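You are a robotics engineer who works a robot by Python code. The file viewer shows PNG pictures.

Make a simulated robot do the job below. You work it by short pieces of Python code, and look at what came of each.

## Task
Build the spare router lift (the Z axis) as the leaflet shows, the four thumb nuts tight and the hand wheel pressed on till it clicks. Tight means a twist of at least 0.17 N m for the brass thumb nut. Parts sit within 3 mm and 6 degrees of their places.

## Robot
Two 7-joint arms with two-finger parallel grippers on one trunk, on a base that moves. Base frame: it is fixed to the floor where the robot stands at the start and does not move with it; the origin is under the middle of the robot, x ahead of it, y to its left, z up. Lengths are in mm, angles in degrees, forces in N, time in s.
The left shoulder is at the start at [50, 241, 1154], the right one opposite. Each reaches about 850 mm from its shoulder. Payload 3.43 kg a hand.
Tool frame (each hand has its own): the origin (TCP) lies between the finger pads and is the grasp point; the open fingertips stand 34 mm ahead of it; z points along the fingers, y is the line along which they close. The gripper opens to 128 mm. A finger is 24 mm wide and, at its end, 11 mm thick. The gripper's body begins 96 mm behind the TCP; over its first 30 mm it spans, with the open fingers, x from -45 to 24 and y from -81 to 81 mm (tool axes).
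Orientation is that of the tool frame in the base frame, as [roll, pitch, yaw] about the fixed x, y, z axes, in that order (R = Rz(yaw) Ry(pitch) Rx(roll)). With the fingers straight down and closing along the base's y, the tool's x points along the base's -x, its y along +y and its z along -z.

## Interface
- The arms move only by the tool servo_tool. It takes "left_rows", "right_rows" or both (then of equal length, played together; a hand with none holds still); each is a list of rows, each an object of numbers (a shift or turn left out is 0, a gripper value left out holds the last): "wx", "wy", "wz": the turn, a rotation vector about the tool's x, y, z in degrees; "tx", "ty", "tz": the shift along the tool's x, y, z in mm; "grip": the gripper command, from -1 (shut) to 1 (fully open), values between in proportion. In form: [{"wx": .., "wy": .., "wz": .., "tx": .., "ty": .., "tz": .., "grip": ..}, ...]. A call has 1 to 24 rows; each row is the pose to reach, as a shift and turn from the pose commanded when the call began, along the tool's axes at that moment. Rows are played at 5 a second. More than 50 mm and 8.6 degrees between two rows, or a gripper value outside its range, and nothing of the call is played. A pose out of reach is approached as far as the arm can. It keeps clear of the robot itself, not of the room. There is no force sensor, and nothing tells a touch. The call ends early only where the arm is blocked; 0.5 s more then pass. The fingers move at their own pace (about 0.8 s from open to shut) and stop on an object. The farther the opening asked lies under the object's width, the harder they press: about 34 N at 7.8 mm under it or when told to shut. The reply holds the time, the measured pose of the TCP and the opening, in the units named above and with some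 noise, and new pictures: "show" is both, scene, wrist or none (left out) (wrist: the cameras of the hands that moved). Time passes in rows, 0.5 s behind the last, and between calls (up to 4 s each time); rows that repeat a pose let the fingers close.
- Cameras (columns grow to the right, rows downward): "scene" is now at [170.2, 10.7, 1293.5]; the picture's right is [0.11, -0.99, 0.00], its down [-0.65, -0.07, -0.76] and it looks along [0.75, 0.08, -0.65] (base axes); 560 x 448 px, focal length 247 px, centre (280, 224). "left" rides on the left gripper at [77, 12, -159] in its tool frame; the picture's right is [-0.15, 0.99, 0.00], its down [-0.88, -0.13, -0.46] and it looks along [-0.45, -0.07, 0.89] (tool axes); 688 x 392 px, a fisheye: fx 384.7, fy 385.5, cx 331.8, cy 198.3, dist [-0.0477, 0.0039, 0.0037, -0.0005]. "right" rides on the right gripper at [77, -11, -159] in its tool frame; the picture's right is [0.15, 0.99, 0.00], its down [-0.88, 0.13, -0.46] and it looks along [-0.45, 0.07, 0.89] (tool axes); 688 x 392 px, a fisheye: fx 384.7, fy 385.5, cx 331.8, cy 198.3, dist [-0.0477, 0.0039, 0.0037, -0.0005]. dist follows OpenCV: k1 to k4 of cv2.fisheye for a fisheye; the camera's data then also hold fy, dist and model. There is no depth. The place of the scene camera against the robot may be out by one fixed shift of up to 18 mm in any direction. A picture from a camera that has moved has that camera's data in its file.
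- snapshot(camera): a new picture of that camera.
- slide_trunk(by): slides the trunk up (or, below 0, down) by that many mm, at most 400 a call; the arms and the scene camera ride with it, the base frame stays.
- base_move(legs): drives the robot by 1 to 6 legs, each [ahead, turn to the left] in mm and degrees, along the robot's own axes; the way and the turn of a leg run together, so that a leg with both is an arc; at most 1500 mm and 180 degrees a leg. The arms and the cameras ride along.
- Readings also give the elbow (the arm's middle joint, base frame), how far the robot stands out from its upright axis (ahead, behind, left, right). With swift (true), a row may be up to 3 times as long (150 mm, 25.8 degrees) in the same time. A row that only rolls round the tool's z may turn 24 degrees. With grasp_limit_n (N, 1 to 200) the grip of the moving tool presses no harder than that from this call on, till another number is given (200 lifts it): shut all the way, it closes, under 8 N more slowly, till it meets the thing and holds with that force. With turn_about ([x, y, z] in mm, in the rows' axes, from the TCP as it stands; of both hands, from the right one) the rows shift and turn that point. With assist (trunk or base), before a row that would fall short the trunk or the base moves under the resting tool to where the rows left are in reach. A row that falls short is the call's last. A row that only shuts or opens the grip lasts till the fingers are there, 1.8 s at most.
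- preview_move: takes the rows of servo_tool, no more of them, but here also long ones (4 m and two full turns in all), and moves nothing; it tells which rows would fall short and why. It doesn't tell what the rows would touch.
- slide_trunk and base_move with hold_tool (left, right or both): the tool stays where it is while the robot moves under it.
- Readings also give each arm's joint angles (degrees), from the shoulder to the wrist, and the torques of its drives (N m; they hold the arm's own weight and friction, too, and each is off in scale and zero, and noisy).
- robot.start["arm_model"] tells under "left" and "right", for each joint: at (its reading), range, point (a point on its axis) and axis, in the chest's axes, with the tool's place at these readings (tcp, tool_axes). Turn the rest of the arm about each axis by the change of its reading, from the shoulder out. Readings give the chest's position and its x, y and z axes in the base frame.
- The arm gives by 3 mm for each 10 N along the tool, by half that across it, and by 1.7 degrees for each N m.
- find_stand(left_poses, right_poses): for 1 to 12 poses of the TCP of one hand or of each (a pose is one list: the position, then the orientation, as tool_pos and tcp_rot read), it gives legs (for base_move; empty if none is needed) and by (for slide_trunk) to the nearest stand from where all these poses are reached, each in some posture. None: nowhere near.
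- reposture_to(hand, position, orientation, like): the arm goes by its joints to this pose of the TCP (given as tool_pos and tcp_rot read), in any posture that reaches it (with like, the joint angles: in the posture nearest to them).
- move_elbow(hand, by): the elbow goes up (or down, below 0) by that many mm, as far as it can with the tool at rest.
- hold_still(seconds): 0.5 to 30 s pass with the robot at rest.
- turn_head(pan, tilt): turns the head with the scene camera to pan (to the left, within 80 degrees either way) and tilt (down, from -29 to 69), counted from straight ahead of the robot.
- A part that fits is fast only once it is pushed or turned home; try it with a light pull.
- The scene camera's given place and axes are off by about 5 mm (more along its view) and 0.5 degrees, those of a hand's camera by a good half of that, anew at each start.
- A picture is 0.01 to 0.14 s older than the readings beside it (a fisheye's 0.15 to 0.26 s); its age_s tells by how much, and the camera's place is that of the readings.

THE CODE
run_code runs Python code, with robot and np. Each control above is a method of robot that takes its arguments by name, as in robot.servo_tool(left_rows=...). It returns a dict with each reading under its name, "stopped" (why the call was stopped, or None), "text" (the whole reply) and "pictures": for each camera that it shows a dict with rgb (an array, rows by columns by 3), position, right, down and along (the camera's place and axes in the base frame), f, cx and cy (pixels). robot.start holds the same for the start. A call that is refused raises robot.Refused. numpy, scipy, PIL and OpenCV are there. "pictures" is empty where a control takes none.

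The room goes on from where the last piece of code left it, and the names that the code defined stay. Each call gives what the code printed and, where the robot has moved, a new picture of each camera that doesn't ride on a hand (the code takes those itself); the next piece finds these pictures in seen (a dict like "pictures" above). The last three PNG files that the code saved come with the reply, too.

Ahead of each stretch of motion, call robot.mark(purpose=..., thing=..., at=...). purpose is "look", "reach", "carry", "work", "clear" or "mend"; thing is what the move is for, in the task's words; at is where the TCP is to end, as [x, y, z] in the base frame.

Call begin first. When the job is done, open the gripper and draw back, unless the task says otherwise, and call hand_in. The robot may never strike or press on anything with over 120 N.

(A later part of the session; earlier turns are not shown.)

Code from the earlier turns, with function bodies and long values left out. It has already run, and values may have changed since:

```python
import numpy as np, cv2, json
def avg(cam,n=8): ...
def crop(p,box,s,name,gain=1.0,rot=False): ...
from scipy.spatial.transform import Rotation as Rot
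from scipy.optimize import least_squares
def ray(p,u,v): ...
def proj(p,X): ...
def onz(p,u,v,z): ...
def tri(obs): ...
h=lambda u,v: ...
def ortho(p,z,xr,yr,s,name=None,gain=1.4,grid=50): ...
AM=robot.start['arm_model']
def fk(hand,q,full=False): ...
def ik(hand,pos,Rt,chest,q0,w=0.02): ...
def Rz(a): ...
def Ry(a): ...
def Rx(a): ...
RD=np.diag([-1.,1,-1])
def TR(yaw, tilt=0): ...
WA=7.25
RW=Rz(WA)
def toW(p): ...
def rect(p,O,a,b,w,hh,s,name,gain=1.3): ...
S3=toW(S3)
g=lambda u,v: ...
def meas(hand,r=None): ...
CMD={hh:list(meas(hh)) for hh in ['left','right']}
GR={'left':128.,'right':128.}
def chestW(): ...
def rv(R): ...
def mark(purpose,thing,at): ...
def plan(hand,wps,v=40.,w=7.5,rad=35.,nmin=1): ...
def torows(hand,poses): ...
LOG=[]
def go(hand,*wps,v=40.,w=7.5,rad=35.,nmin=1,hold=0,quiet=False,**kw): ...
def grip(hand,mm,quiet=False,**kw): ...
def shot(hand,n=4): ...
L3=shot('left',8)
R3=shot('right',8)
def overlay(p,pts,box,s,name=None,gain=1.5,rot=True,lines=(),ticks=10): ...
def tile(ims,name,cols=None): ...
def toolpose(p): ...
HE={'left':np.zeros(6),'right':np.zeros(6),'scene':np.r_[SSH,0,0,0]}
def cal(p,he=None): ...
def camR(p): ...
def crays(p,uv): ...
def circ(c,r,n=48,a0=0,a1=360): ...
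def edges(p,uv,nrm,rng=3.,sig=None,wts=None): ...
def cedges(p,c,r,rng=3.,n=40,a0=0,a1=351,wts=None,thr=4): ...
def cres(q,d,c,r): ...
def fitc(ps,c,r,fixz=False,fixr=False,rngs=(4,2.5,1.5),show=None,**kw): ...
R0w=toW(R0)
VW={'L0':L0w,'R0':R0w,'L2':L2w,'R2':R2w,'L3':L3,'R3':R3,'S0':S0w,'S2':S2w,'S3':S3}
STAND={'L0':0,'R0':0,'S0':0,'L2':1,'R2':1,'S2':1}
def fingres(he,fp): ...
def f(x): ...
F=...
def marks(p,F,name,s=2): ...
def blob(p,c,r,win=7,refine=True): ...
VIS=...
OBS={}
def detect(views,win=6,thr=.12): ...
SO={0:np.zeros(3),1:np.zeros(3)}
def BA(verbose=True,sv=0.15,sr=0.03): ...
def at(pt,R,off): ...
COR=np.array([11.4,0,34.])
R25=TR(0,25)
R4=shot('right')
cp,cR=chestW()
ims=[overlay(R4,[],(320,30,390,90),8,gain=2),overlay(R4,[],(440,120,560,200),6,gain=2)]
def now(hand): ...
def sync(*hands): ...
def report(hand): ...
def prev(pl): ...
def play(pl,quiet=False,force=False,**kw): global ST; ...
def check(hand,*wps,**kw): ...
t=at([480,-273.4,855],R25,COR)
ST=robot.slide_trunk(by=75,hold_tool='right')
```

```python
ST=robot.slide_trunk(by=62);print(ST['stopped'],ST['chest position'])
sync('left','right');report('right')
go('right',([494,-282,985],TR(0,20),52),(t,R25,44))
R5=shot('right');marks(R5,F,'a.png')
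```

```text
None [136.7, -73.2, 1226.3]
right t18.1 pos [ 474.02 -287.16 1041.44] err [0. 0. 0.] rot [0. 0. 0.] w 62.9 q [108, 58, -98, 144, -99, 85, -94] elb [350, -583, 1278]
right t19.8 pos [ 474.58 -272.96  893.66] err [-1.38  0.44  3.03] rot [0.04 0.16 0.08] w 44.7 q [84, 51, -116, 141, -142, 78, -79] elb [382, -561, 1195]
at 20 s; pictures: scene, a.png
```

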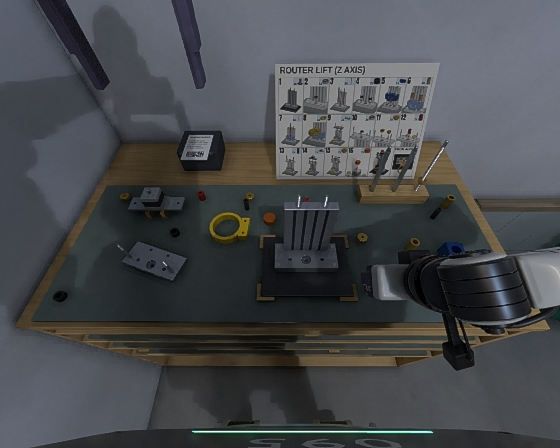

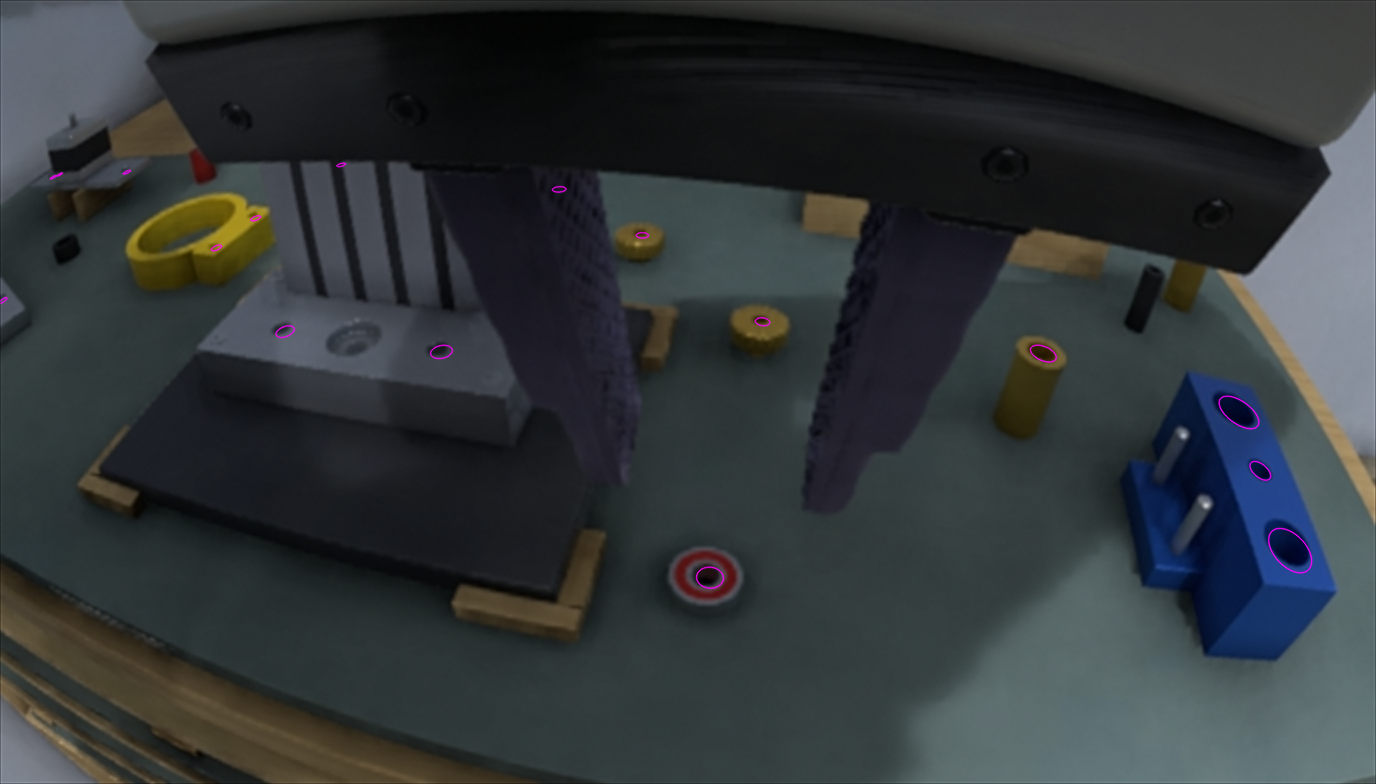

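```python
VW['R5']=R5
RED=(1,-.5,-.5)
KW={'b1':dict(wts=(-1,.5,.5),thr=2),'b2':dict(wts=(-1,.5,.5),thr=2),'carA':dict(wts=(0,.3,1),thr=2),'carB':dict(wts=(0,.3,1),thr=2),'carC':dict(wts=(0,.3,1),thr=2)}
F['b1'][3]=F['b2'][3]=9.3
def obsc(vn,k,show=None,rngs=(3,2,1.5)):
    p=VW[vn];x,e,E=fitc([p],F[k][:3],F[k][3],fixz=True,rngs=rngs,show=show,**KW.get(k,dict(wts=(.33,.33,.33),thr=1)))
    OBS[(vn,k)]=proj(cal(p),x[:3]);return np.round(x,2),round(e,2)
sh=[]
for k in ['b1','carA','carB','carC']:
    for vn in ['R0','R2','R3','R4','R5']: print(k,vn,obsc(vn,k,sh))
tile(sh,'a.png',5)
print(now('right')[0],toolpose(R5)[0])
```

```text
b1 R0 (array([ 484.66, -273.28,  817.21,   10.13]), np.float64(0.08))
b1 R2 (array([ 483.44, -274.22,  817.21,    9.96]), np.float64(0.07))
b1 R3 (array([ 484.4 , -273.42,  817.21,    9.92]), np.float64(0.03))
b1 R4 (array([ 485.58, -273.16,  817.21,    9.33]), np.float64(0.06))
b1 R5 (array([ 485.2 , -271.97,  817.21,    9.26]), np.float64(0.07))
carA R0 (array([ 560.64, -471.89,  852.63,   10.25]), np.float64(0.12))
carA R2 (array([ 559.45, -473.13,  852.63,   10.38]), np.float64(0.08))
carA R3 (array([ 559.96, -471.98,  852.63,   10.24]), np.float64(0.09))
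carA R4 (array([ 559.87, -470.78,  852.63,   10.29]), np.float64(0.06))
carA R5 (array([ 559.43, -470.16,  852.63,   10.34]), np.float64(0.06))
carB R0 (array([ 490.02, -465.93,  850.8 ,   10.36]), np.float64(0.09))
carB R2 (array([ 488.64, -466.75,  850.8 ,   10.35]), np.float64(0.09))
carB R3 (array([ 489.09, -465.94,  850.8 ,   10.29]), np.float64(0.06))
carB R4 (array([ 489.75, -465.24,  850.8 ,   10.47]), np.float64(0.07))
carB R5 (array([ 489.64, -465.38,  850.8 ,   10.57]), np.float64(0.04))
carC R0 (array([ 525.75, -469.6 ,  850.94,    4.9 ]), np.float64(0.09))
carC R2 (array([ 524.34, -470.04,  850.94,    5.08]), np.float64(0.06))
carC R3 (array([ 524.85, -469.13,  850.94,    5.18]), np.float64(0.09))
carC R4 (array([ 525.46, -468.52,  850.94,    5.22]), np.float64(0.03))
carC R5 (array([ 525.69, -468.81,  850.94,    5.34]), np.float64(0.06))
[ 474.58 -272.96  893.66] [ 474.58 -272.96  893.66]
at 20 s; pictures: a.png
```

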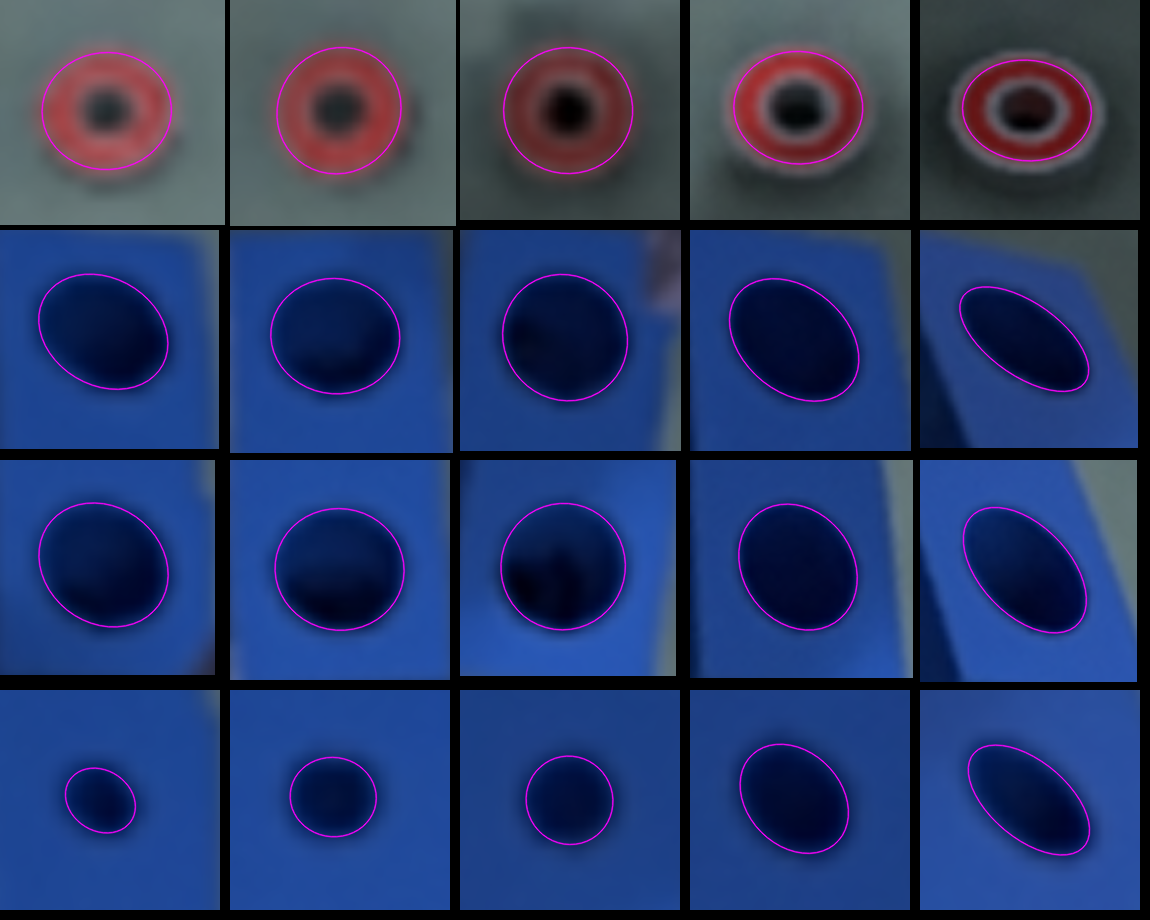

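```python
for k in ['carA','carB']: F[k][3]=10.4
F['carC'][3]=5.3
for vn in ['L0','L2','L3','S0','S2','S3']:
    for k in ['b1','b2','carA','carB','carC']:
        if k in VIS[vn].split(): obsc(vn,k)
obsc('R3','b2')
VIS['R5']='holeL holeR b1 n1 n2 bush1 carA carB carC'
for k in 'holeL holeR n1 n2 bush1'.split(): OBS[('R5',k)]=blob(R5,F[k],F[k][3],3)[0]
GOOD={'b1','b2','carA','carB','carC'}
def BA(views=None,verbose=True,sv=0.3,sr=0.03,apply=True):
    O={k:v for k,v in OBS.items() if views is None or k[0] in views}
    names=sorted({k for _,k in O});names=[k for k in names if sum(kk==k for _,kk in O)>1];O={k:v for k,v in O.items() if k[1] in names}
    vs=sorted({v for v,_ in O});n=len(names)
    by={v:([names.index(k) for (vv,k) in O if vv==v],np.array([O[(vv,k)] for (vv,k) in O if vv==v]),np.array([.15 if k in GOOD else .5 for (vv,k) in O if vv==v])*(2 if v[0]=='S' else 1)) for v in vs}
    def un(x): return {'left':x[:6],'right':x[6:12],'scene':x[12:18]},x[18],{0:x[19:22],1:x[22:25]},x[25:25+3*n].reshape(n,3),x[25+3*n:].reshape(-1,6)
    def rv_(x,j):
        he,a,so,X,vo=un(x);v=vs[j];Y=X[by[v][0]]
        if v in STAND: s=so[STAND[v]];Y=Y@Rz(s[2]).T+[s[0],s[1],0]
        q=cal(VW[v],he);c=q['position'] if v[0]=='S' else q['tp'][0]
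        Y=Y-vo[j,:3]-np.cross(np.radians(vo[j,3:]),Y-c)
        return proj(q,Y)-by[v][1]
    def f(x):
        he,a,so,X,vo=un(x)
        return np.r_[np.concatenate([(rv_(x,j)/by[v][2][:,None]).ravel() for j,v in enumerate(vs)]),fingres(he,np.array([a,63.9,34]))/.4,x[:18]/np.array([4,4,5,.3,.3,.3]*2+[15,15,15,.5,.5,.5]),x[19:25]/np.array([5,5,.5]*2),(vo/np.array([sv]*3+[sr]*3)).ravel()]
    x0=np.r_[HE['left'],HE['right'],HE['scene'],11.5,SO[0],SO[1],np.array([F[k][:3] for k in names]).ravel(),np.zeros(6*len(vs))]
    o=least_squares(f,x0,loss='soft_l1',f_scale=2,x_scale='jac',max_nfev=25);he,a,so,X,vo=un(o.x)
    if apply:
        HE.update(he);SO.update(so)
        for k,x in zip(names,X): F[k][:3]=list(x)
    if verbose:
        sd=np.sqrt(np.diag(np.linalg.inv(o.jac.T@o.jac)))
        print('cost',o.cost,'n',len(o.fun)-len(x0),'HE',he,'a',a,so);print('sd',sd[:12]);print('fing',fingres(he,np.array([a,63.9,34])))
        for j,v in enumerate(vs): r_=rv_(o.x,j);print(v,vo[j],'med %.2f'%np.median(np.linalg.norm(r_,axis=1)),[(names[i],np.round(e,1).tolist()) for i,e in zip(by[v][0],r_) if np.linalg.norm(e)>.8])
        print({k:np.round(x,1).tolist() for k,x in zip(names,X)})
BA(['R0','R2','R3','R4','R5'],apply=False)
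BA(sv=.7,sr=.08)
```

```text
cost 22.077943218661485 n 74 HE {'left': array([ 3.71, -2.51, -0.57,  0.13,  0.16,  0.02]), 'right': array([-2.88,  2.09,  7.81, -0.18, -0.14,  0.2 ]), 'scene': array([ 0.,  0., -0., -0., -0.,  0.])} a 11.423050177604743 {0: array([-1.13, -1.27,  0.16]), 1: array([-1.93, -2.19,  0.13])}
sd [1.04 1.17 0.62 0.27 0.3  0.14 0.41 0.39 0.42 0.09 0.12 0.11]
fing [ 0.54  0.17 -0.55 -0.25 -0.31 -0.05  0.27  0.09  0.19  0.23 -0.38 -0.45  0.26 -0.25 -0.1   0.37]
R0 [ 0.    0.   -0.12  0.01  0.   -0.  ] med 0.13 []
R2 [ 0.01  0.01 -0.12 -0.    0.   -0.  ] med 0.10 []
R3 [ 0.35  0.09  0.07 -0.   -0.02  0.01] med 0.13 []
R4 [-0.79  0.32  0.67 -0.    0.    0.01] med 0.18 []
R5 [ 0.17 -0.49 -0.32  0.    0.   -0.02] med 0.08 []
{'b1': [484.9, -272.6, 817.8], 'bush1': [584.9, -388.0, 847.2], 'carA': [561.3, -471.4, 850.9], 'carB': [489.8, -464.9, 850.6], 'carC': [525.5, -468.2, 850.8], 'holeL': [541.1, -95.9, 845.4], 'holeR': [540.8, -167.7, 845.2], 'n1': [613.0, -277.1, 825.8], 'n2': [678.3, -212.1, 826.0], 'plA': [581.5, 239.9, 822.3], 'plB': [563.9, 191.4, 824.9]}
cost 28.416406798258038 n 241 HE {'left': array([ 3.77, -1.01, -0.87,  0.47,  0.18,  0.17]), 'right': array([-3.72,  2.57,  7.73, -0.06,  0.1 ,  0.24]), 'scene': array([ 7.13, 12.43, -2.03,  0.19, -0.32,  0.26])} a 11.419948270273993 {0: array([-1.39, -0.79,  0.08]), 1: array([-1.23, -1.07,  0.02])}
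sd [0.6  0.43 0.46 0.1  0.16 0.07 0.45 0.43 0.41 0.11 0.13 0.08]
fing [ 0.27  0.2  -0.71 -0.23 -0.1   0.    0.53 -0.    0.3   0.22 -0.22 -0.33  0.11 -0.29 -0.27  0.41]
L0 [ 0.44 -0.01  0.26  0.01 -0.04  0.05] med 0.10 [('n2', [0.6, 0.9])]
L2 [-0.73  0.19  0.69  0.    0.03  0.  ] med 0.08 []
L3 [-0.27 -0.46  0.05 -0.03  0.02 -0.07] med 0.09 []
R0 [ 0.05 -0.06 -0.    0.04 -0.   -0.04] med 0.12 []
R2 [ 0.54  0.02 -0.15  0.02 -0.04 -0.07] med 0.08 []
R3 [ 1.09  0.49 -0.04 -0.03 -0.03  0.01] med 0.14 []
R4 [-0.97  0.38  0.25 -0.01  0.02  0.06] med 0.06 []
R5 [-0.13 -0.6  -1.32 -0.04  0.05  0.  ] med 0.10 []
S0 [-0.47  0.09 -0.13  0.01  0.06  0.  ] med 0.15 []
S2 [ 0.17 -0.19  0.19 -0.03 -0.03 -0.01] med 0.10 []
S3 [ 0.29  0.13 -0.06  0.02 -0.03  0.01] med 0.11 []
{'b1': [484.8, -272.7, 816.3], 'b2': [742.2, -148.2, 816.4], 'bush1': [585.1, -388.4, 845.5], 'carA': [561.2, -471.9, 849.6], 'carB': [489.7, -465.5, 849.5], 'carC': [525.5, -468.7, 849.5], 'holeL': [541.7, -95.3, 843.0], 'holeR': [541.3, -167.4, 842.9], 'motA': [713.2, 199.0, 837.7], 'motB': [714.5, 315.1, 836.9], 'n1': [613.4, -277.3, 823.5], 'n2': [678.1, -212.3, 823.8], 'n3': [752.4, 12.0, 822.8], 'n4': [755.3, 366.4, 821.9], 'plA': [581.2, 238.9, 820.8], 'plB': [565.3, 194.0, 820.3], 'ringA': [660.3, 16.2, 828.6], 'ringB': [624.2, 19.0, 829.1]}
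at 20 s; pictures: none, as the robot has not moved
```

```python
QS={'R3':([119.4,53.7,-80.0,107.6,-60.8,115.3,-117.8],1153.7),'R5':(ST['right_joint angles'],1226.3)}
cp,cR=chestW();print(cp,rv(cR),ST['trunk travel left (down, up)'],ST['robot x, y, heading'],ST['right_joint angles'])
for n,(q,z) in QS.items():
    T,R=fk('right',q);p=VW[n]
    print(n,'fk-cam',T+[125.5,-90,z]-toolpose(p)[0],rv(R@toolpose(p)[1].T),'read-cam',p['T'][0]-toolpose(p)[0],rv(p['T'][1]@toolpose(p)[1].T))
T,R=fk('left',ST['left_joint angles']);a=now('left');print('left fk-cam',T+[125.5,-90,1226.3]-a[0],rv(R@a[1].T),'read-cam',meas('left')[0]-a[0],a[0])
sc=toW(robot.snapshot(camera='scene')['pictures']['scene']);print(sc['position'],S3['position'])
print(ST['right_joint torques'])
```

```text
[ 126.16  -89.94 1225.9 ] [ 0.01 -0.   -0.01] [-398.0, 3.0] [139.5, -75.9, 7.4] [83.8, 51.1, -115.8, 141.2, -142.3, 78.0, -79.3]
R3 fk-cam [ 0.81 -0.26  0.19] [-0.11  0.02  0.13] read-cam [ 1.71  0.87 -0.43] [-0.13  0.    0.19]
R5 fk-cam [ 0.18 -0.92 -1.43] [-0.1   0.11  0.01] read-cam [ 0.17 -0.74 -1.16] [0.05 0.14 0.11]
left fk-cam [-0.92  1.83 -1.44] [ 0.1   0.03 -0.09] read-cam [-0.7   1.06 -0.61] [ 650.39  104.29 1207.71]
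[ 280.17  -90.08 1343.4 ] [ 280.18  -89.98 1270.3 ]
[8.57, -1.04, 3.43, 2.1, -0.42, 0.13, -0.02]
at 20 s; pictures: none, as the robot has not moved
```

```python
CH=np.array([125.5,-90.0,1153.8]);SZ0=1270.3;PLOG=[]
def trunkz(): return toW(robot.snapshot(camera='scene')['pictures']['scene'])['position'][2]-SZ0
def fuse(hand,q,dz,rd,cm):
    T,R=fk(hand,q);T=T+CH+[0,0,dz];u_,s_,vt=np.linalg.svd(R);R=u_@vt
    PLOG.append((hand,np.array(q),dz,rd[0]-T,cm[0]-T,rv(rd[1]@R.T),rv(cm[1]@R.T)))
    return T+.17*(rd[0]-T)+.13*(cm[0]-T),Rot.from_rotvec(np.radians(.17*rv(rd[1]@R.T)+.17*rv(cm[1]@R.T))).as_matrix()@R
NOW={}
def now(hand):
    key=(hand,ST['clock'])
    if key not in NOW:
        p=toW(robot.snapshot(camera=hand)['pictures'][hand]);p['hand']=hand
        NOW[key]=fuse(hand,ST[hand+'_joint angles'],trunkz(),meas(hand),toolpose(p))
    return NOW[key][0].copy(),NOW[key][1].copy()
def shot(hand,n=4):
    p=toW(avg(hand,n))
    if hand!='scene':
        p['hand']=hand;p['T']=meas(hand);p['w']=ST[hand+'_gripper_width'];p['cmd']=(CMD[hand][0].copy(),CMD[hand][1].copy());p['tp']=now(hand);p['q']=ST[hand+'_joint angles']
    return p
R3['tp']=fuse('right',QS['R3'][0],0,R3['T'],toolpose(R3));R4['tp']=fuse('right',LOG[0][6],0,R4['T'],toolpose(R4));R5['tp']=now('right')
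L3['tp']=fuse('left',[111.9,29.2,-85.3,69.8,-76.6,110.8,-136.1],0,L3['T'],toolpose(L3))
for n,hh,q in (('L2','left',[111.9,29.2,-85.3,69.8,-76.6,110.7,-136.1]),('R2','right',[119.5,53.6,-80.1,107.6,-60.8,115.3,-117.8])):
    T,R=fk(hh,q);Rb=Rz(-8.05-WA);VW[n]['tp']=(Rb@T+CH,Rb@R)
for n,hh in (('L0','left'),('R0','right')):
    T,R=fk(hh,AM[hh]['at']);Rb=Rz(-WA);VW[n]['tp']=(Rb@T+[0,0,CH[2]],Rb@R)
BA(sv=.3,sr=.04)
report('right')
```

```text
cost 29.99577207110821 n 241 HE {'left': array([ 4.07, -1.39, -0.79,  0.41,  0.1 ,  0.06]), 'right': array([-3.36,  2.13,  7.78, -0.19, -0.  ,  0.25]), 'scene': array([ 7.39, 11.19, -1.71,  0.23, -0.42,  0.25])} a 11.428329387605691 {0: array([-0.46, -0.78,  0.04]), 1: array([-0.62, -1.22,  0.02])}
sd [0.48 0.31 0.42 0.06 0.12 0.06 0.3  0.29 0.39 0.07 0.09 0.06]
fing [ 0.33  0.35 -0.74 -0.09 -0.1  -0.16  0.48 -0.14  0.25  0.13 -0.28 -0.45  0.15 -0.19 -0.21  0.52]
L0 [ 0.08  0.05  0.01  0.01 -0.01  0.01] med 0.11 [('n2', [0.6, 1.0])]
L2 [-0.28  0.03 -0.01  0.01  0.02  0.01] med 0.09 []
L3 [ 0.11 -0.11  0.19 -0.02 -0.01 -0.01] med 0.11 []
R0 [ 0.12 -0.02 -0.06  0.   -0.01 -0.  ] med 0.12 []
R2 [ 0.13  0.06 -0.01  0.02 -0.02 -0.05] med 0.13 []
R3 [ 0.27  0.12  0.02 -0.   -0.02  0.  ] med 0.09 []
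R4 [-0.78 -0.1  -0.   -0.01  0.03  0.01] med 0.09 []
R5 [ 0.04 -0.03 -0.13 -0.01  0.    0.01] med 0.07 []
S0 [-0.21 -0.03 -0.1   0.    0.04 -0.02] med 0.16 []
S2 [ 0.13 -0.09  0.11 -0.02 -0.03  0.  ] med 0.11 []
S3 [ 0.07  0.12 -0.02  0.02 -0.01  0.02] med 0.12 []
{'b1': [485.0, -272.9, 816.8], 'b2': [742.0, -148.0, 817.4], 'bush1': [585.4, -388.4, 845.9], 'carA': [561.8, -472.0, 849.9], 'carB': [490.2, -465.7, 849.7], 'carC': [526.0, -468.9, 849.8], 'holeL': [541.5, -95.6, 843.8], 'holeR': [541.2, -167.6, 843.6], 'motA': [712.1, 198.6, 839.4], 'motB': [713.0, 314.3, 838.9], 'n1': [613.5, -277.3, 824.2], 'n2': [678.0, -212.2, 824.7], 'n3': [751.7, 12.1, 824.0], 'n4': [753.6, 365.4, 824.1], 'plA': [580.3, 238.1, 822.6], 'plB': [564.5, 193.3, 822.0], 'ringA': [659.7, 16.1, 829.9], 'ringB': [623.7, 18.7, 830.3]}
right t19.8 pos [ 474.74 -273.73  892.88] err [-1.22 -0.33  2.25] rot [-0.02  0.26  0.1 ] w 44.7 q [84, 51, -116, 141, -142, 78, -79] elb [382, -561, 1195]
at 20 s; pictures: none, as the robot has not moved
```

```python
ZT=810.0
sync('right')
t=at([483.3,-272.9,ZT+2.8],R25,COR)
mark('reach','ball bearing',t)
go('right',(t+[0,0,12],R25,34),(t,R25,32),v=18,rad=5)
R6=shot('right')
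def fingl(p):
    q=cal(p);T,R=q['tp'];w=p['w']/2
    return [proj(q,np.array([[11.4,sg*w,0],[11.4,sg*w,34],[-11.4,sg*w,34],[-11.4,sg*w,0]])@R.T+T) for sg in (1,-1)]
def view(p,cs=(),box=(250,90,430,230),s=5,name='a.png',gain=1.8,extra=(),fing=True):
    q=cal(p)
    return overlay(p,[],box,s,name,gain=gain,lines=[proj(q,circ(c,c[3])) for c in cs]+(fingl(p) if 'hand' in p and fing else [])+[proj(q,np.array(e,float)) for e in extra],rot='hand' in p)
view(R6,[[485,-272.9,817,11]])
print(fitc([R6],F['b1'],9.3,fixz=True,**KW['b1'])[:2])
```

```text
right t21.2 pos [ 480.5  -273.82  848.45] err [ 1.23 -0.92  0.01] rot [-0.06 -0.04 -0.08] w 32.6 q [78, 49, -118, 135, -150, 75, -78] elb [387, -554, 1171]
(array([ 484.49, -273.05,  816.79,    9.05]), np.float64(0.06353530707715176))
at 21 s; pictures: scene, a.png
```

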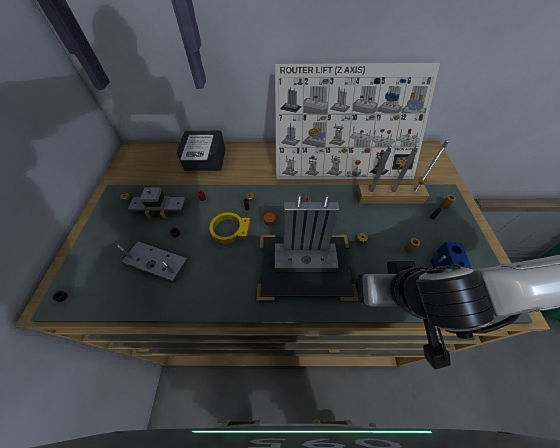

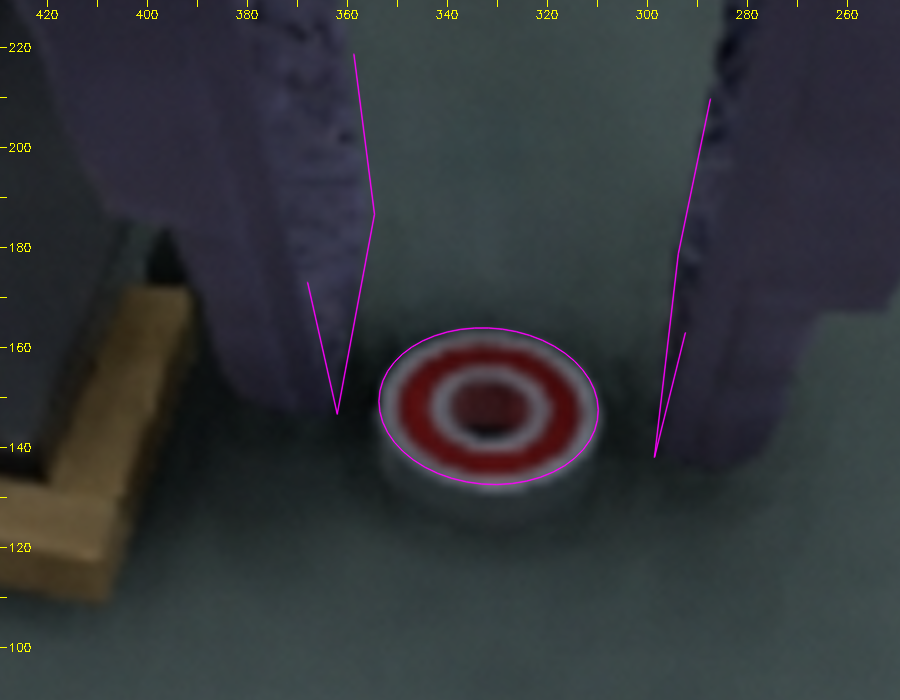

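```python
def seg(a,b,n=12,wts=None,m=.08):
    a=np.array(a,float);b=np.array(b,float);s=np.linspace(m,1-m,n)[:,None];return (a+(b-a)*s,np.tile((b-a)/np.linalg.norm(b-a),(n,1)),wts)
def arc(c,r,a0=0,a1=351,n=30,wts=None):
    a=np.radians(np.linspace(a0,a1,n));return (circ(c,r,n,a0,a1),np.stack([-np.sin(a),np.cos(a),0*a],1),wts)
def mfit(items,x0,sig,rngs=(4,2.5,1.5),thr=2,shift=False,fs=.3):
    """items: list of (picture, model(x)->list of curves). Returns x, sd, median residual"""
    x0=np.array(x0,float);sig=np.array(sig,float);n=len(x0);qs=[cal(p) for p,_ in items]
    x=np.r_[x0,np.zeros(3*len(items) if shift else 0)]
    off=lambda y,j:(y[n+3*j:n+3*j+3] if shift else 0)
    for rng in rngs:
        D=[]
        for j,((p,m),q) in enumerate(zip(items,qs)):
            E=[];N_=[];G=[]
            for P_,T_,wt in m(x[:n]):
                P_=P_-off(x,j);uv=proj(q,P_);t=proj(q,P_+T_*.1)-uv;t/=np.linalg.norm(t,axis=1)[:,None];nr=np.stack([t[:,1],-t[:,0]],1)
                e,gm=edges(p,uv,nr,rng,wts=wt);E.append(e);N_.append(nr);G.append(np.where(gm>thr,np.minimum(1,gm/10),0))
            D.append((np.concatenate(E),np.concatenate(N_),np.concatenate(G)))
        def f(y):
            o=[np.sum((proj(q,np.concatenate([c[0] for c in m(y[:n])])-off(y,j))-e)*nr,1)*w_ for j,((p,m),q,(e,nr,w_)) in enumerate(zip(items,qs,D))]
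            return np.r_[np.concatenate(o),(y[:n]-x0)/sig*.4,y[n:]/(shift or 1)*.8]
        o=least_squares(f,x,loss='soft_l1',f_scale=fs);x=o.x
    sd=.5*np.sqrt(np.diag(np.linalg.inv(o.jac.T@o.jac)))
    rr=np.abs(o.fun[:-len(x)]);mfit.shifts=x[n:].reshape(-1,3)
    return x[:n],sd[:n],round(float(np.median(rr[rr>0])),2)
def mview(p,curves,s=4,name=None,pad=15,gain=1.8,box=None):
    q=cal(p);L=[proj(q,c[0]) for c in curves];A=np.concatenate(L)
    return overlay(p,[],box or (*(A.min(0)-pad),*(A.max(0)+pad)),s,name,gain=gain,lines=L,rot='hand' in p)
VW['R6']=R6
ims=[ortho(cal(p),843.8,(500,590),(-215,-50),4.2,gain=2,grid=10) for p in (R4,R5,R6,L3,S3,R0w)]
tile(ims,'a.png',2)
```

```text
at 21 s; pictures: a.png
```

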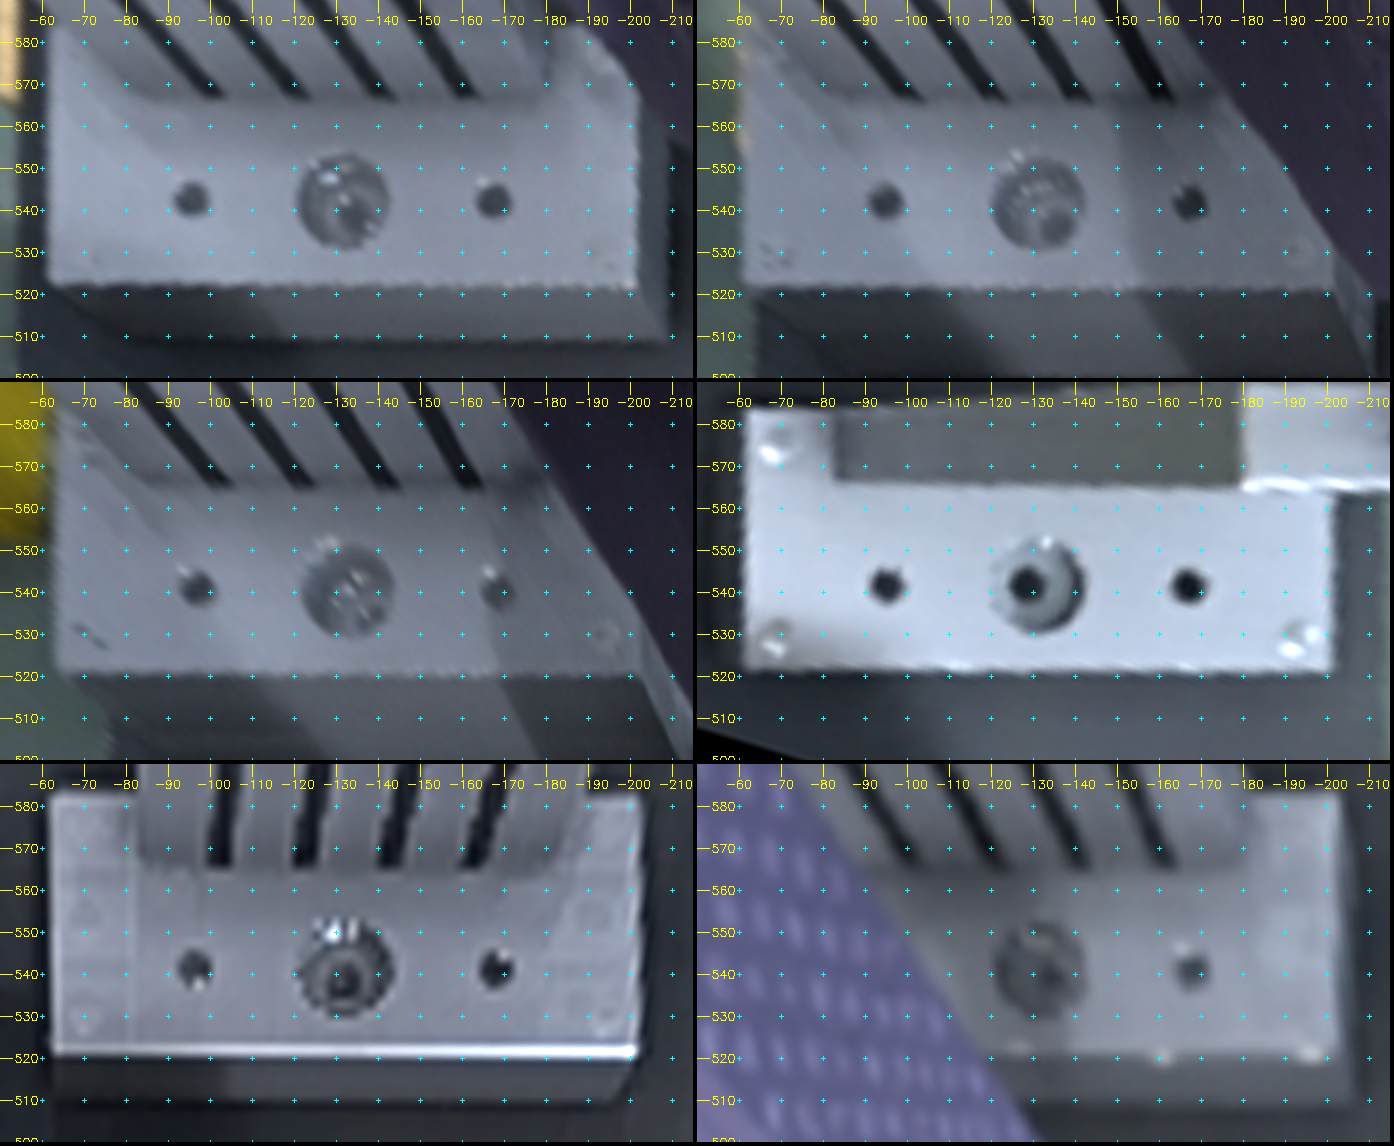

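```python
grip('right',17.5)
R7=shot('right');T,R=R7['tp']
xb=fitc([R7],F['b1'],9.1,fixz=True,**KW['b1'])[0];print(xb)
HELD=R.T@(xb[:3]-T);print('top centre in tool',HELD)
A0=np.array([541.35,-131.6,843.8])
t=at(A0+[-2,0,7+9],R25,HELD)
mark('carry','ball bearing',t)
p0=CMD['right'][0]
go('right',(p0+[8,0,50],),(t+[-14,-40,12],),(t,),v=30,rad=25)
R8=shot('right');T,R=R8['tp']
view(R8,[[*(T+R@HELD),11],[*A0,11.5]],box=(230,70,450,230),s=5)
```

```text
right t22.0 pos [ 479.98 -273.86  848.07] err [ 0.72 -0.96 -0.36] rot [-0.09  0.03 -0.02] w 20.1 q [78, 49, -118, 135, -150, 75, -78] elb [387, -554, 1171]
[ 484.57 -273.64  816.79    9.08]
top centre in tool [ 9.05  0.27 30.29]
right t24.3 pos [ 535.72 -131.98  890.99] err [ 0.97 -0.11 -0.09] rot [-0.05 -0.01  0.  ] w 20.1 q [82, 20, -106, 118, -130, 82, -75] elb [468, -421, 1173]
at 24 s; pictures: scene, a.png
```

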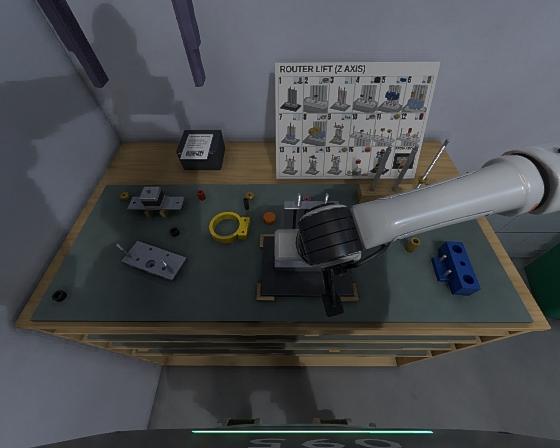

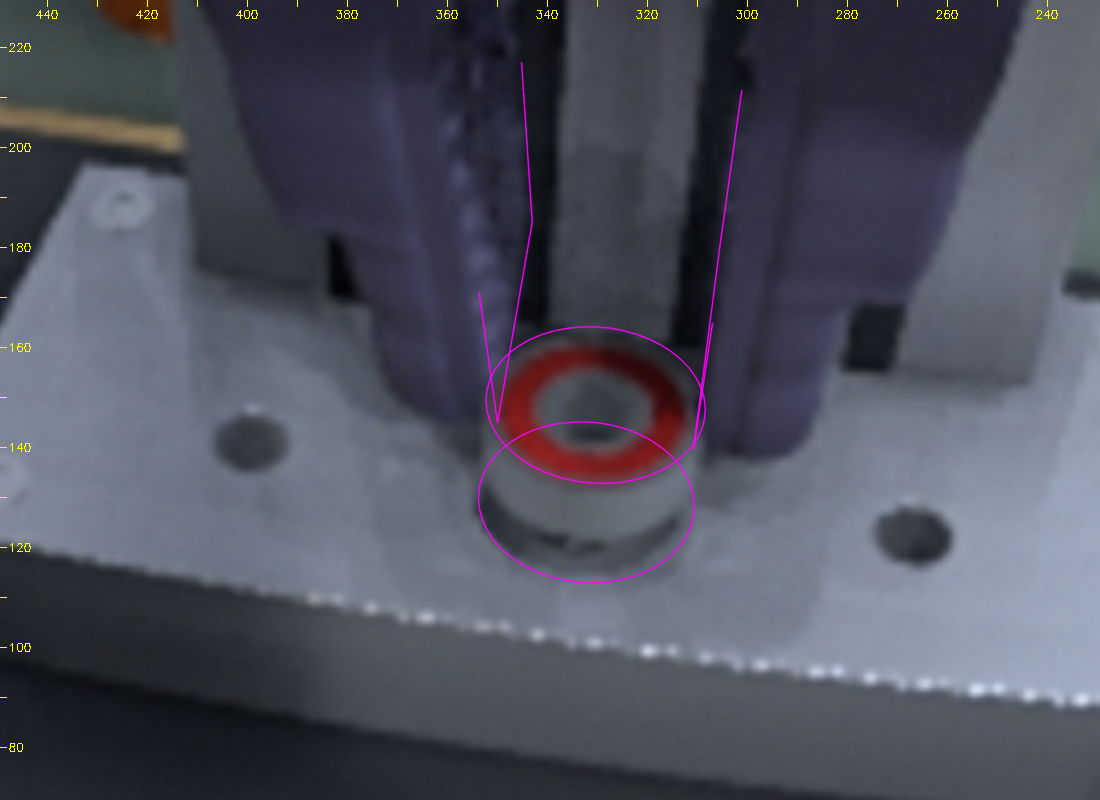

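```python
def tcirc(c,r,tu,tv,a0=0,a1=351,n=30,wts=None,dz=0):
    P_,T_,w_=arc([0,0,dz],r,a0,a1,n,wts);Rm=Ry(tu)@Rx(-tv);return (P_@Rm.T+np.array(c[:3]),T_@Rm.T,w_)
def bmodel(x): return [tcirc(x,x[5],x[3],x[4],wts=None),tcirc(x,x[6],x[3],x[4])]
def redc(p):
    q=dict(p);a=p['rgb'];g_=np.clip(a[...,0]-.5*a[...,1]-.5*a[...,2],0,None);q['rgb']=np.stack([g_]*3,-1);q.pop('sm',None);return q
for p in (R6,R7,R8):
    T,R=p['tp'];c=T+R@HELD if p is not R6 else np.array([484.5,-273,816.8])
    x,sd,e=mfit([(redc(p),bmodel)],[*c,0,0,9.1,6.2],[3,3,.01,10,10,.5,.5],rngs=(2.5,1.5,1.5));print(x,sd,e,'tool',R.T@(x[:3]-T))
for c in (F['holeL'],F['holeR']): print(fitc([R8],[c[0],c[1],843.8],4,fixz=True,wts=(.33,.33,.33))[:2])
print(fitc([R8],A0,11.5,fixz=True,fixr=True,a0=110,a1=250,wts=(.33,.33,.33))[:2])
x,sd,e=mfit([(R8,lambda x:[seg([x[0],-80,843.8],[x[1],-190,843.8],30,m=0)])],[521.3,521.3],[3,3]);print(x,e)
tile([view(R7,box=(300,105,365,175),s=8,name=None,fing=False,gain=2.5),view(R8,box=(300,105,365,175),s=8,name=None,fing=False,gain=2)],'a.png')
```

```text
[ 484.51 -273.08  816.8    -0.75   -0.14    8.94    6.08] [0.06 0.05 0.01 0.9  0.9  0.08 0.07] 0.07 tool [ 9.76  0.78 30.37]
[ 484.59 -273.65  816.79   -0.16    0.26    9.01    6.16] [0.06 0.05 0.01 0.87 0.9  0.08 0.07] 0.07 tool [ 9.02  0.25 30.3 ]
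[ 539.   -131.64  859.71   -0.35    0.52    9.21    5.93] [0.07 0.05 0.01 0.89 0.9  0.08 0.07] 0.06 tool [10.25  0.36 29.73]
(array([542.19, -94.6 , 843.8 ,   4.07]), np.float64(0.07998099506818944))
(array([ 542.02, -166.79,  843.8 ,    4.11]), np.float64(0.11926185757896496))
(array([ 542.32, -130.7 ,  843.8 ,   11.5 ]), np.float64(0.07156380162313732))
[522.16 521.39] 0.24
at 24 s; pictures: a.png
```

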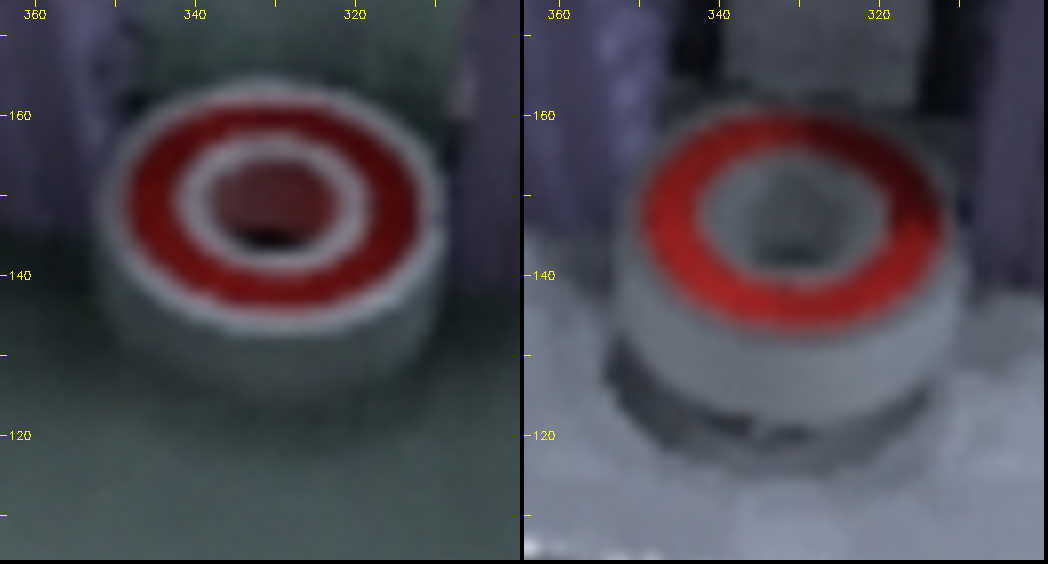

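```python
L4=shot('left',12);q=cal(L4);uv=proj(q,A0+[0,0,10]);print(uv)
bx=(uv[0]-40,max(uv[1]-30,0),uv[0]+40,uv[1]+30)
tile([view(L4,box=bx,s=8,name=None,fing=False),view(L4,[[539,-131.6,859.7,9.2],[*F['holeL'][:3],4],[*A0,11.5]],box=bx,s=8,name=None,fing=False)],'a.png')
```

```text
[158.6   37.84]
at 24 s; pictures: a.png
```

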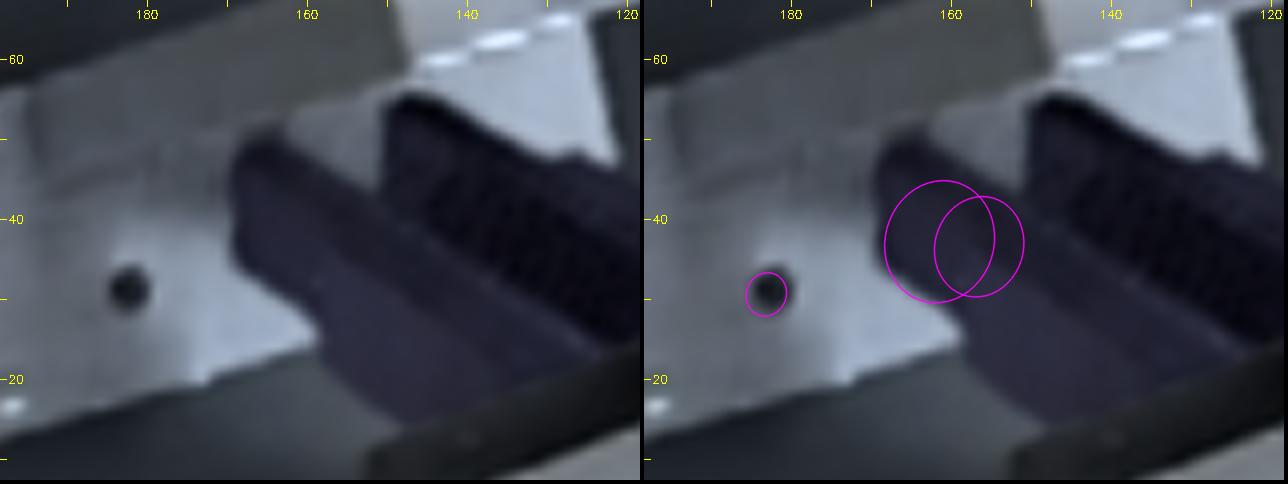

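```python
def rel(hand,d,**kw): go(hand,(CMD[hand][0]+np.array(d,float),),**kw)
mark('carry','ball bearing',CMD['right'][0]+[2,.8,-7.5])
p0=CMD['right'][0].copy()
go('right',(p0+[1.95,.8,-3],),(p0+[1.95,.8,-7.5],),v=4,rad=1)
R9=shot('right');T,R=R9['tp']
print('corner',T+R@COR)
c=T+R@np.array([10.25,.36,29.73])
x,sd,e=mfit([(redc(R9),bmodel)],[*c,0,0,9.1,6.2],[3,3,.01,10,10,.5,.5],rngs=(2.5,1.5,1.5));print(x,e,'tool',R.T@(x[:3]-T))
for c in (F['holeL'],F['holeR']): print(fitc([R9],[c[0],c[1],843.8],4,fixz=True,wts=(.33,.33,.33))[:2])
im=view(R9,box=(285,100,380,180),s=8,fing=False,gain=2)
```

```text
right t25.7 pos [ 537.67 -131.12  883.46] err [ 0.97 -0.06 -0.12] rot [-0.1  -0.02 -0.03] w 20.1 q [82, 20, -107, 117, -131, 82, -75] elb [469, -421, 1174]
corner [ 541.72 -131.19  847.83]
[ 540.94 -130.81  852.18   -0.5     0.41    9.2     5.92] 0.05 tool [10.26  0.37 29.72]
(array([541.29, -95.69, 843.8 ,   4.18]), np.float64(0.05907080119120443))
(array([ 540.91, -167.66,  843.8 ,    4.09]), np.float64(0.08854724252108938))
at 26 s; pictures: scene, a.png
```

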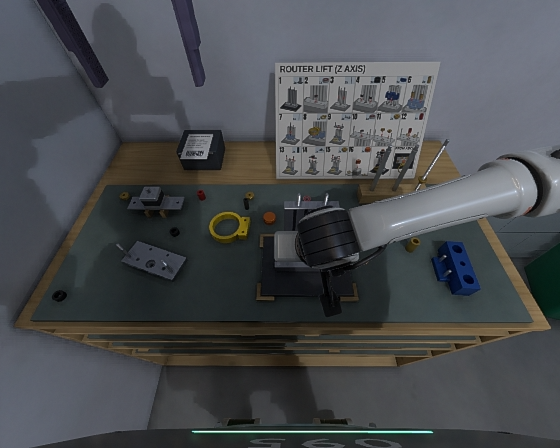

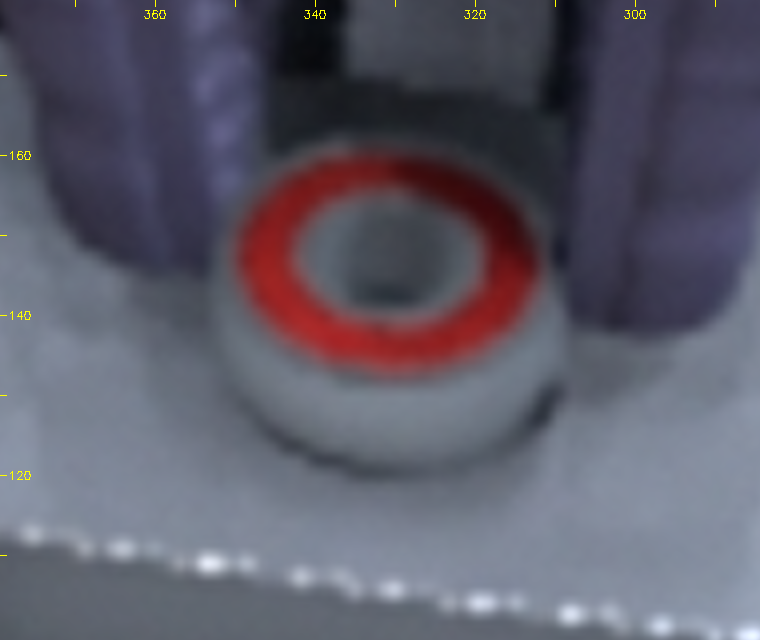

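```python
p0=CMD['right'][0].copy()
go('right',(p0+[-.3,-.85,0],),(p0+[-.3,-.85,-3.4],),v=2,rad=.3,hold=1)
R10=shot('right');T,R=R10['tp']
print('corner',T+R@COR)
c=T+R@np.array([10.25,.36,29.73])
x,sd,e=mfit([(redc(R10),bmodel)],[*c,0,0,9.1,6.2],[3,3,.01,10,10,.5,.5],rngs=(2.5,1.5,1.5));print(x,e,'tool',R.T@(x[:3]-T))
for c in (F['holeL'],F['holeR']): print(fitc([R10],[c[0],c[1],843.8],4,fixz=True,wts=(.33,.33,.33))[:2])
im=view(R10,box=(285,100,380,180),s=6,fing=False,gain=2)
```

```text
right t27.0 pos [ 537.74 -132.18  881.66] err [ 1.35 -0.26  1.48] rot [-0.07 -0.09 -0.  ] w 20.1 q [82, 20, -107, 117, -132, 81, -75] elb [466, -420, 1176]
corner [ 541.84 -132.22  846.03]
[ 541.26 -131.87  850.39    0.83    0.24    9.18    5.9 ] 0.06 tool [10.08  0.35 29.81]
(array([542.  , -95.82, 843.8 ,   4.1 ]), np.float64(0.09593149784344711))
(array([ 541.86, -167.67,  843.8 ,    4.14]), np.float64(0.05566163605317612))
at 27 s; pictures: scene, a.png
```

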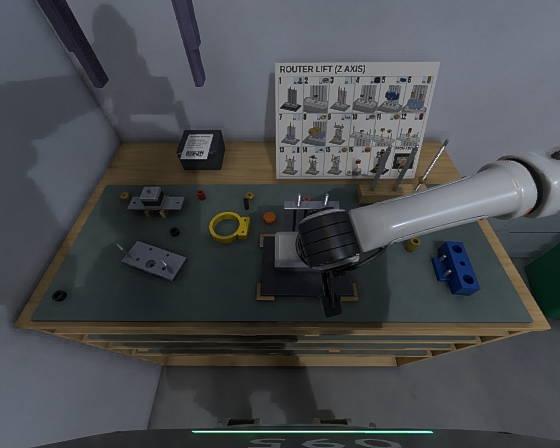

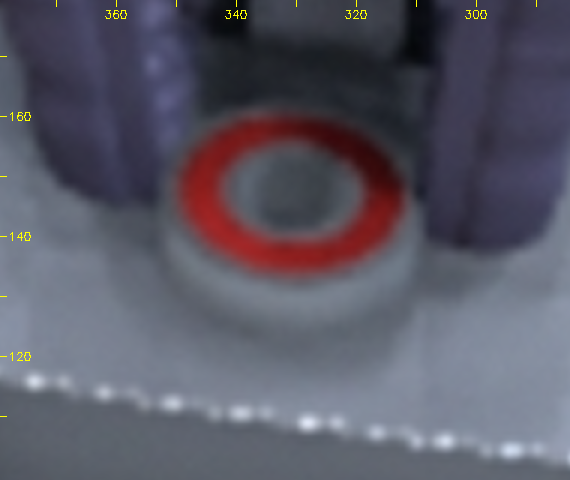

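```python
p0=CMD['right'][0].copy()
mark('clear','ball bearing',p0+[-2,0,14])
grip('right',28,quiet=True)
go('right',(p0+[-2,0,14],),v=10,hold=1)
R11=shot('right')
def holes(p,z=843.8):
    o=[fitc([p],[c[0],c[1],z],4,fixz=True,wts=(.33,.33,.33))[0] for c in (F['holeL'],F['holeR'])];print('holes',o);return (o[0][:3]+o[1][:3])/2
hc=holes(R11)
x,sd,e=mfit([(redc(R11),bmodel)],[*hc[:2],845,0,0,9.1,6.0],[.01,3,10,10,10,.5,.5],rngs=(6,3,1.5,1.5));print(x,e)
im=view(R11,box=(275,80,390,180),s=6,fing=False,gain=2)
```

```text
right t28.8 pos [ 535.12 -131.08  894.11] err [ 0.72  0.83 -0.07] rot [ 0.01 -0.14  0.03] w 28.0 q [83, 20, -106, 118, -130, 83, -75] elb [471, -420, 1181]
holes [array([543.25, -95.19, 843.8 ,   4.07]), array([ 542.94, -167.72,  843.8 ,    4.16])]
[ 543.09 -131.52  845.09   -0.73    0.38    9.32    5.97] 0.09
at 29 s; pictures: scene, a.png
```

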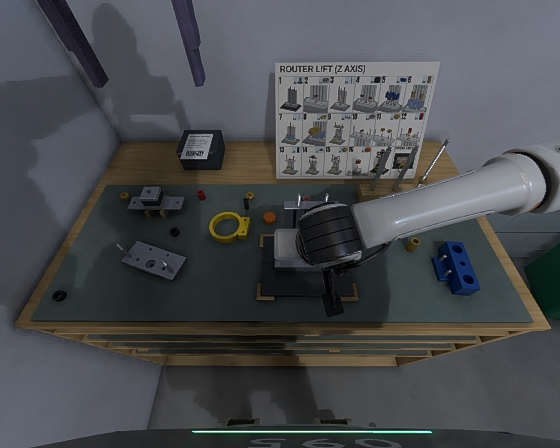

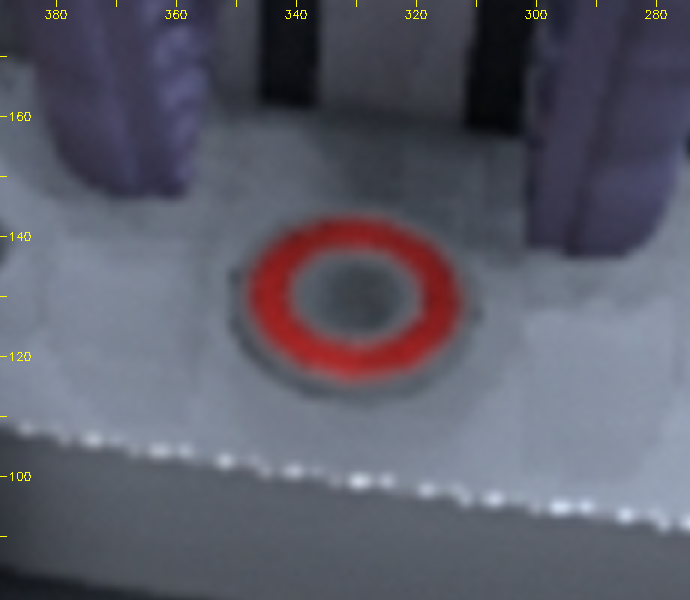

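```python
def wait(s=.5):
    global ST
    ST=robot.hold_still(seconds=s)
wait(.5);report('right')
R12=shot('right');hc=holes(R12)
print(fitc([R11],[543,-131.5,845],9.2,fixz=True,**KW['b1'])[0],fitc([R12],[543,-131.5,845],9.2,fixz=True,**KW['b1'])[0])
print(proj(cal(R11),fitc([R11],[543,-131.5,845],9.2,fixz=True,**KW['b1'])[0][:3]),proj(cal(R12),fitc([R12],[543,-131.5,845],9.2,fixz=True,**KW['b1'])[0][:3]))
for l in PLOG: print(l[0],l[3],l[4],l[5],l[6])
print(R11['q'],R12['q'])
```

```text
right t29.3 pos [ 535.16 -131.07  894.1 ] err [ 0.76  0.85 -0.07] rot [ 0.   -0.15  0.03] w 28.0 q [83, 20, -106, 118, -130, 83, -75] elb [471, -420, 1181]
holes [array([542.51, -95.41, 843.8 ,   4.14]), array([ 542.2 , -167.42,  843.8 ,    4.1 ])]
[ 543.16 -131.49  845.      9.4 ] [ 542.26 -131.5   845.      9.34]
[330.28 130.13] [330.46 128.86]
right [ 0.91  1.13 -0.72] [-0.81  0.26 -0.29] [-0.03 -0.02  0.06] [ 0.11 -0.02 -0.13]
right [-0.18 -0.87 -0.32] [ 0.13 -0.44 -0.55] [-0.03  0.04  0.02] [ 0.07  0.08 -0.12]
right [-0.01  0.18 -0.33] [-0.18  0.92  0.83] [0.15 0.03 0.1 ] [ 0.1  -0.11 -0.01]
left [ 0.39  0.24 -0.98] [ 1.58  1.15 -0.4 ] [-0.15  0.05  0.02] [-0.01 -0.04  0.06]
right [ 1.25  0.03 -0.18] [-0.49 -0.22 -0.81] [-0.01 -0.05 -0.04] [ 0.12  0.08 -0.1 ]
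right [ 1.7  -0.04  0.35] [ 0.02 -0.42 -0.31] [ 0.03 -0.15 -0.13] [ 0.16 -0.01 -0.19]
right [ 1.18  0.15 -0.1 ] [-0.47 -0.48 -0.73] [-0.04 -0.12 -0.14] [ 0.07 -0.03 -0.12]
left [-0.19 -0.51 -0.35] [ 0.53 -1.56  0.27] [-0.03  0.1  -0.06] [ 0.06  0.06 -0.02]
right [ 1.25 -0.22  0.07] [-0.96  0.36  0.87] [ 0.05 -0.08 -0.09] [ 0.16  0.08 -0.11]
right [0.69 0.67 0.74] [-1.38 -0.11 -0.98] [ 0.11 -0.02  0.04] [ 0.11 -0.02 -0.12]
right [ 0.61 -0.1   0.44] [-1.57 -0.01 -0.94] [ 0.    0.06 -0.  ] [ 0.05  0.05 -0.09]
right [ 0.73 -0.02  0.44] [-1.41  0.01 -0.99] [ 0.    0.06 -0.  ] [ 0.03  0.03 -0.1 ]
[82.7, 20.3, -106.3, 118.2, -130.2, 82.6, -74.9] [82.7, 20.3, -106.3, 118.2, -130.2, 82.6, -74.9]
at 29 s; pictures: scene
```

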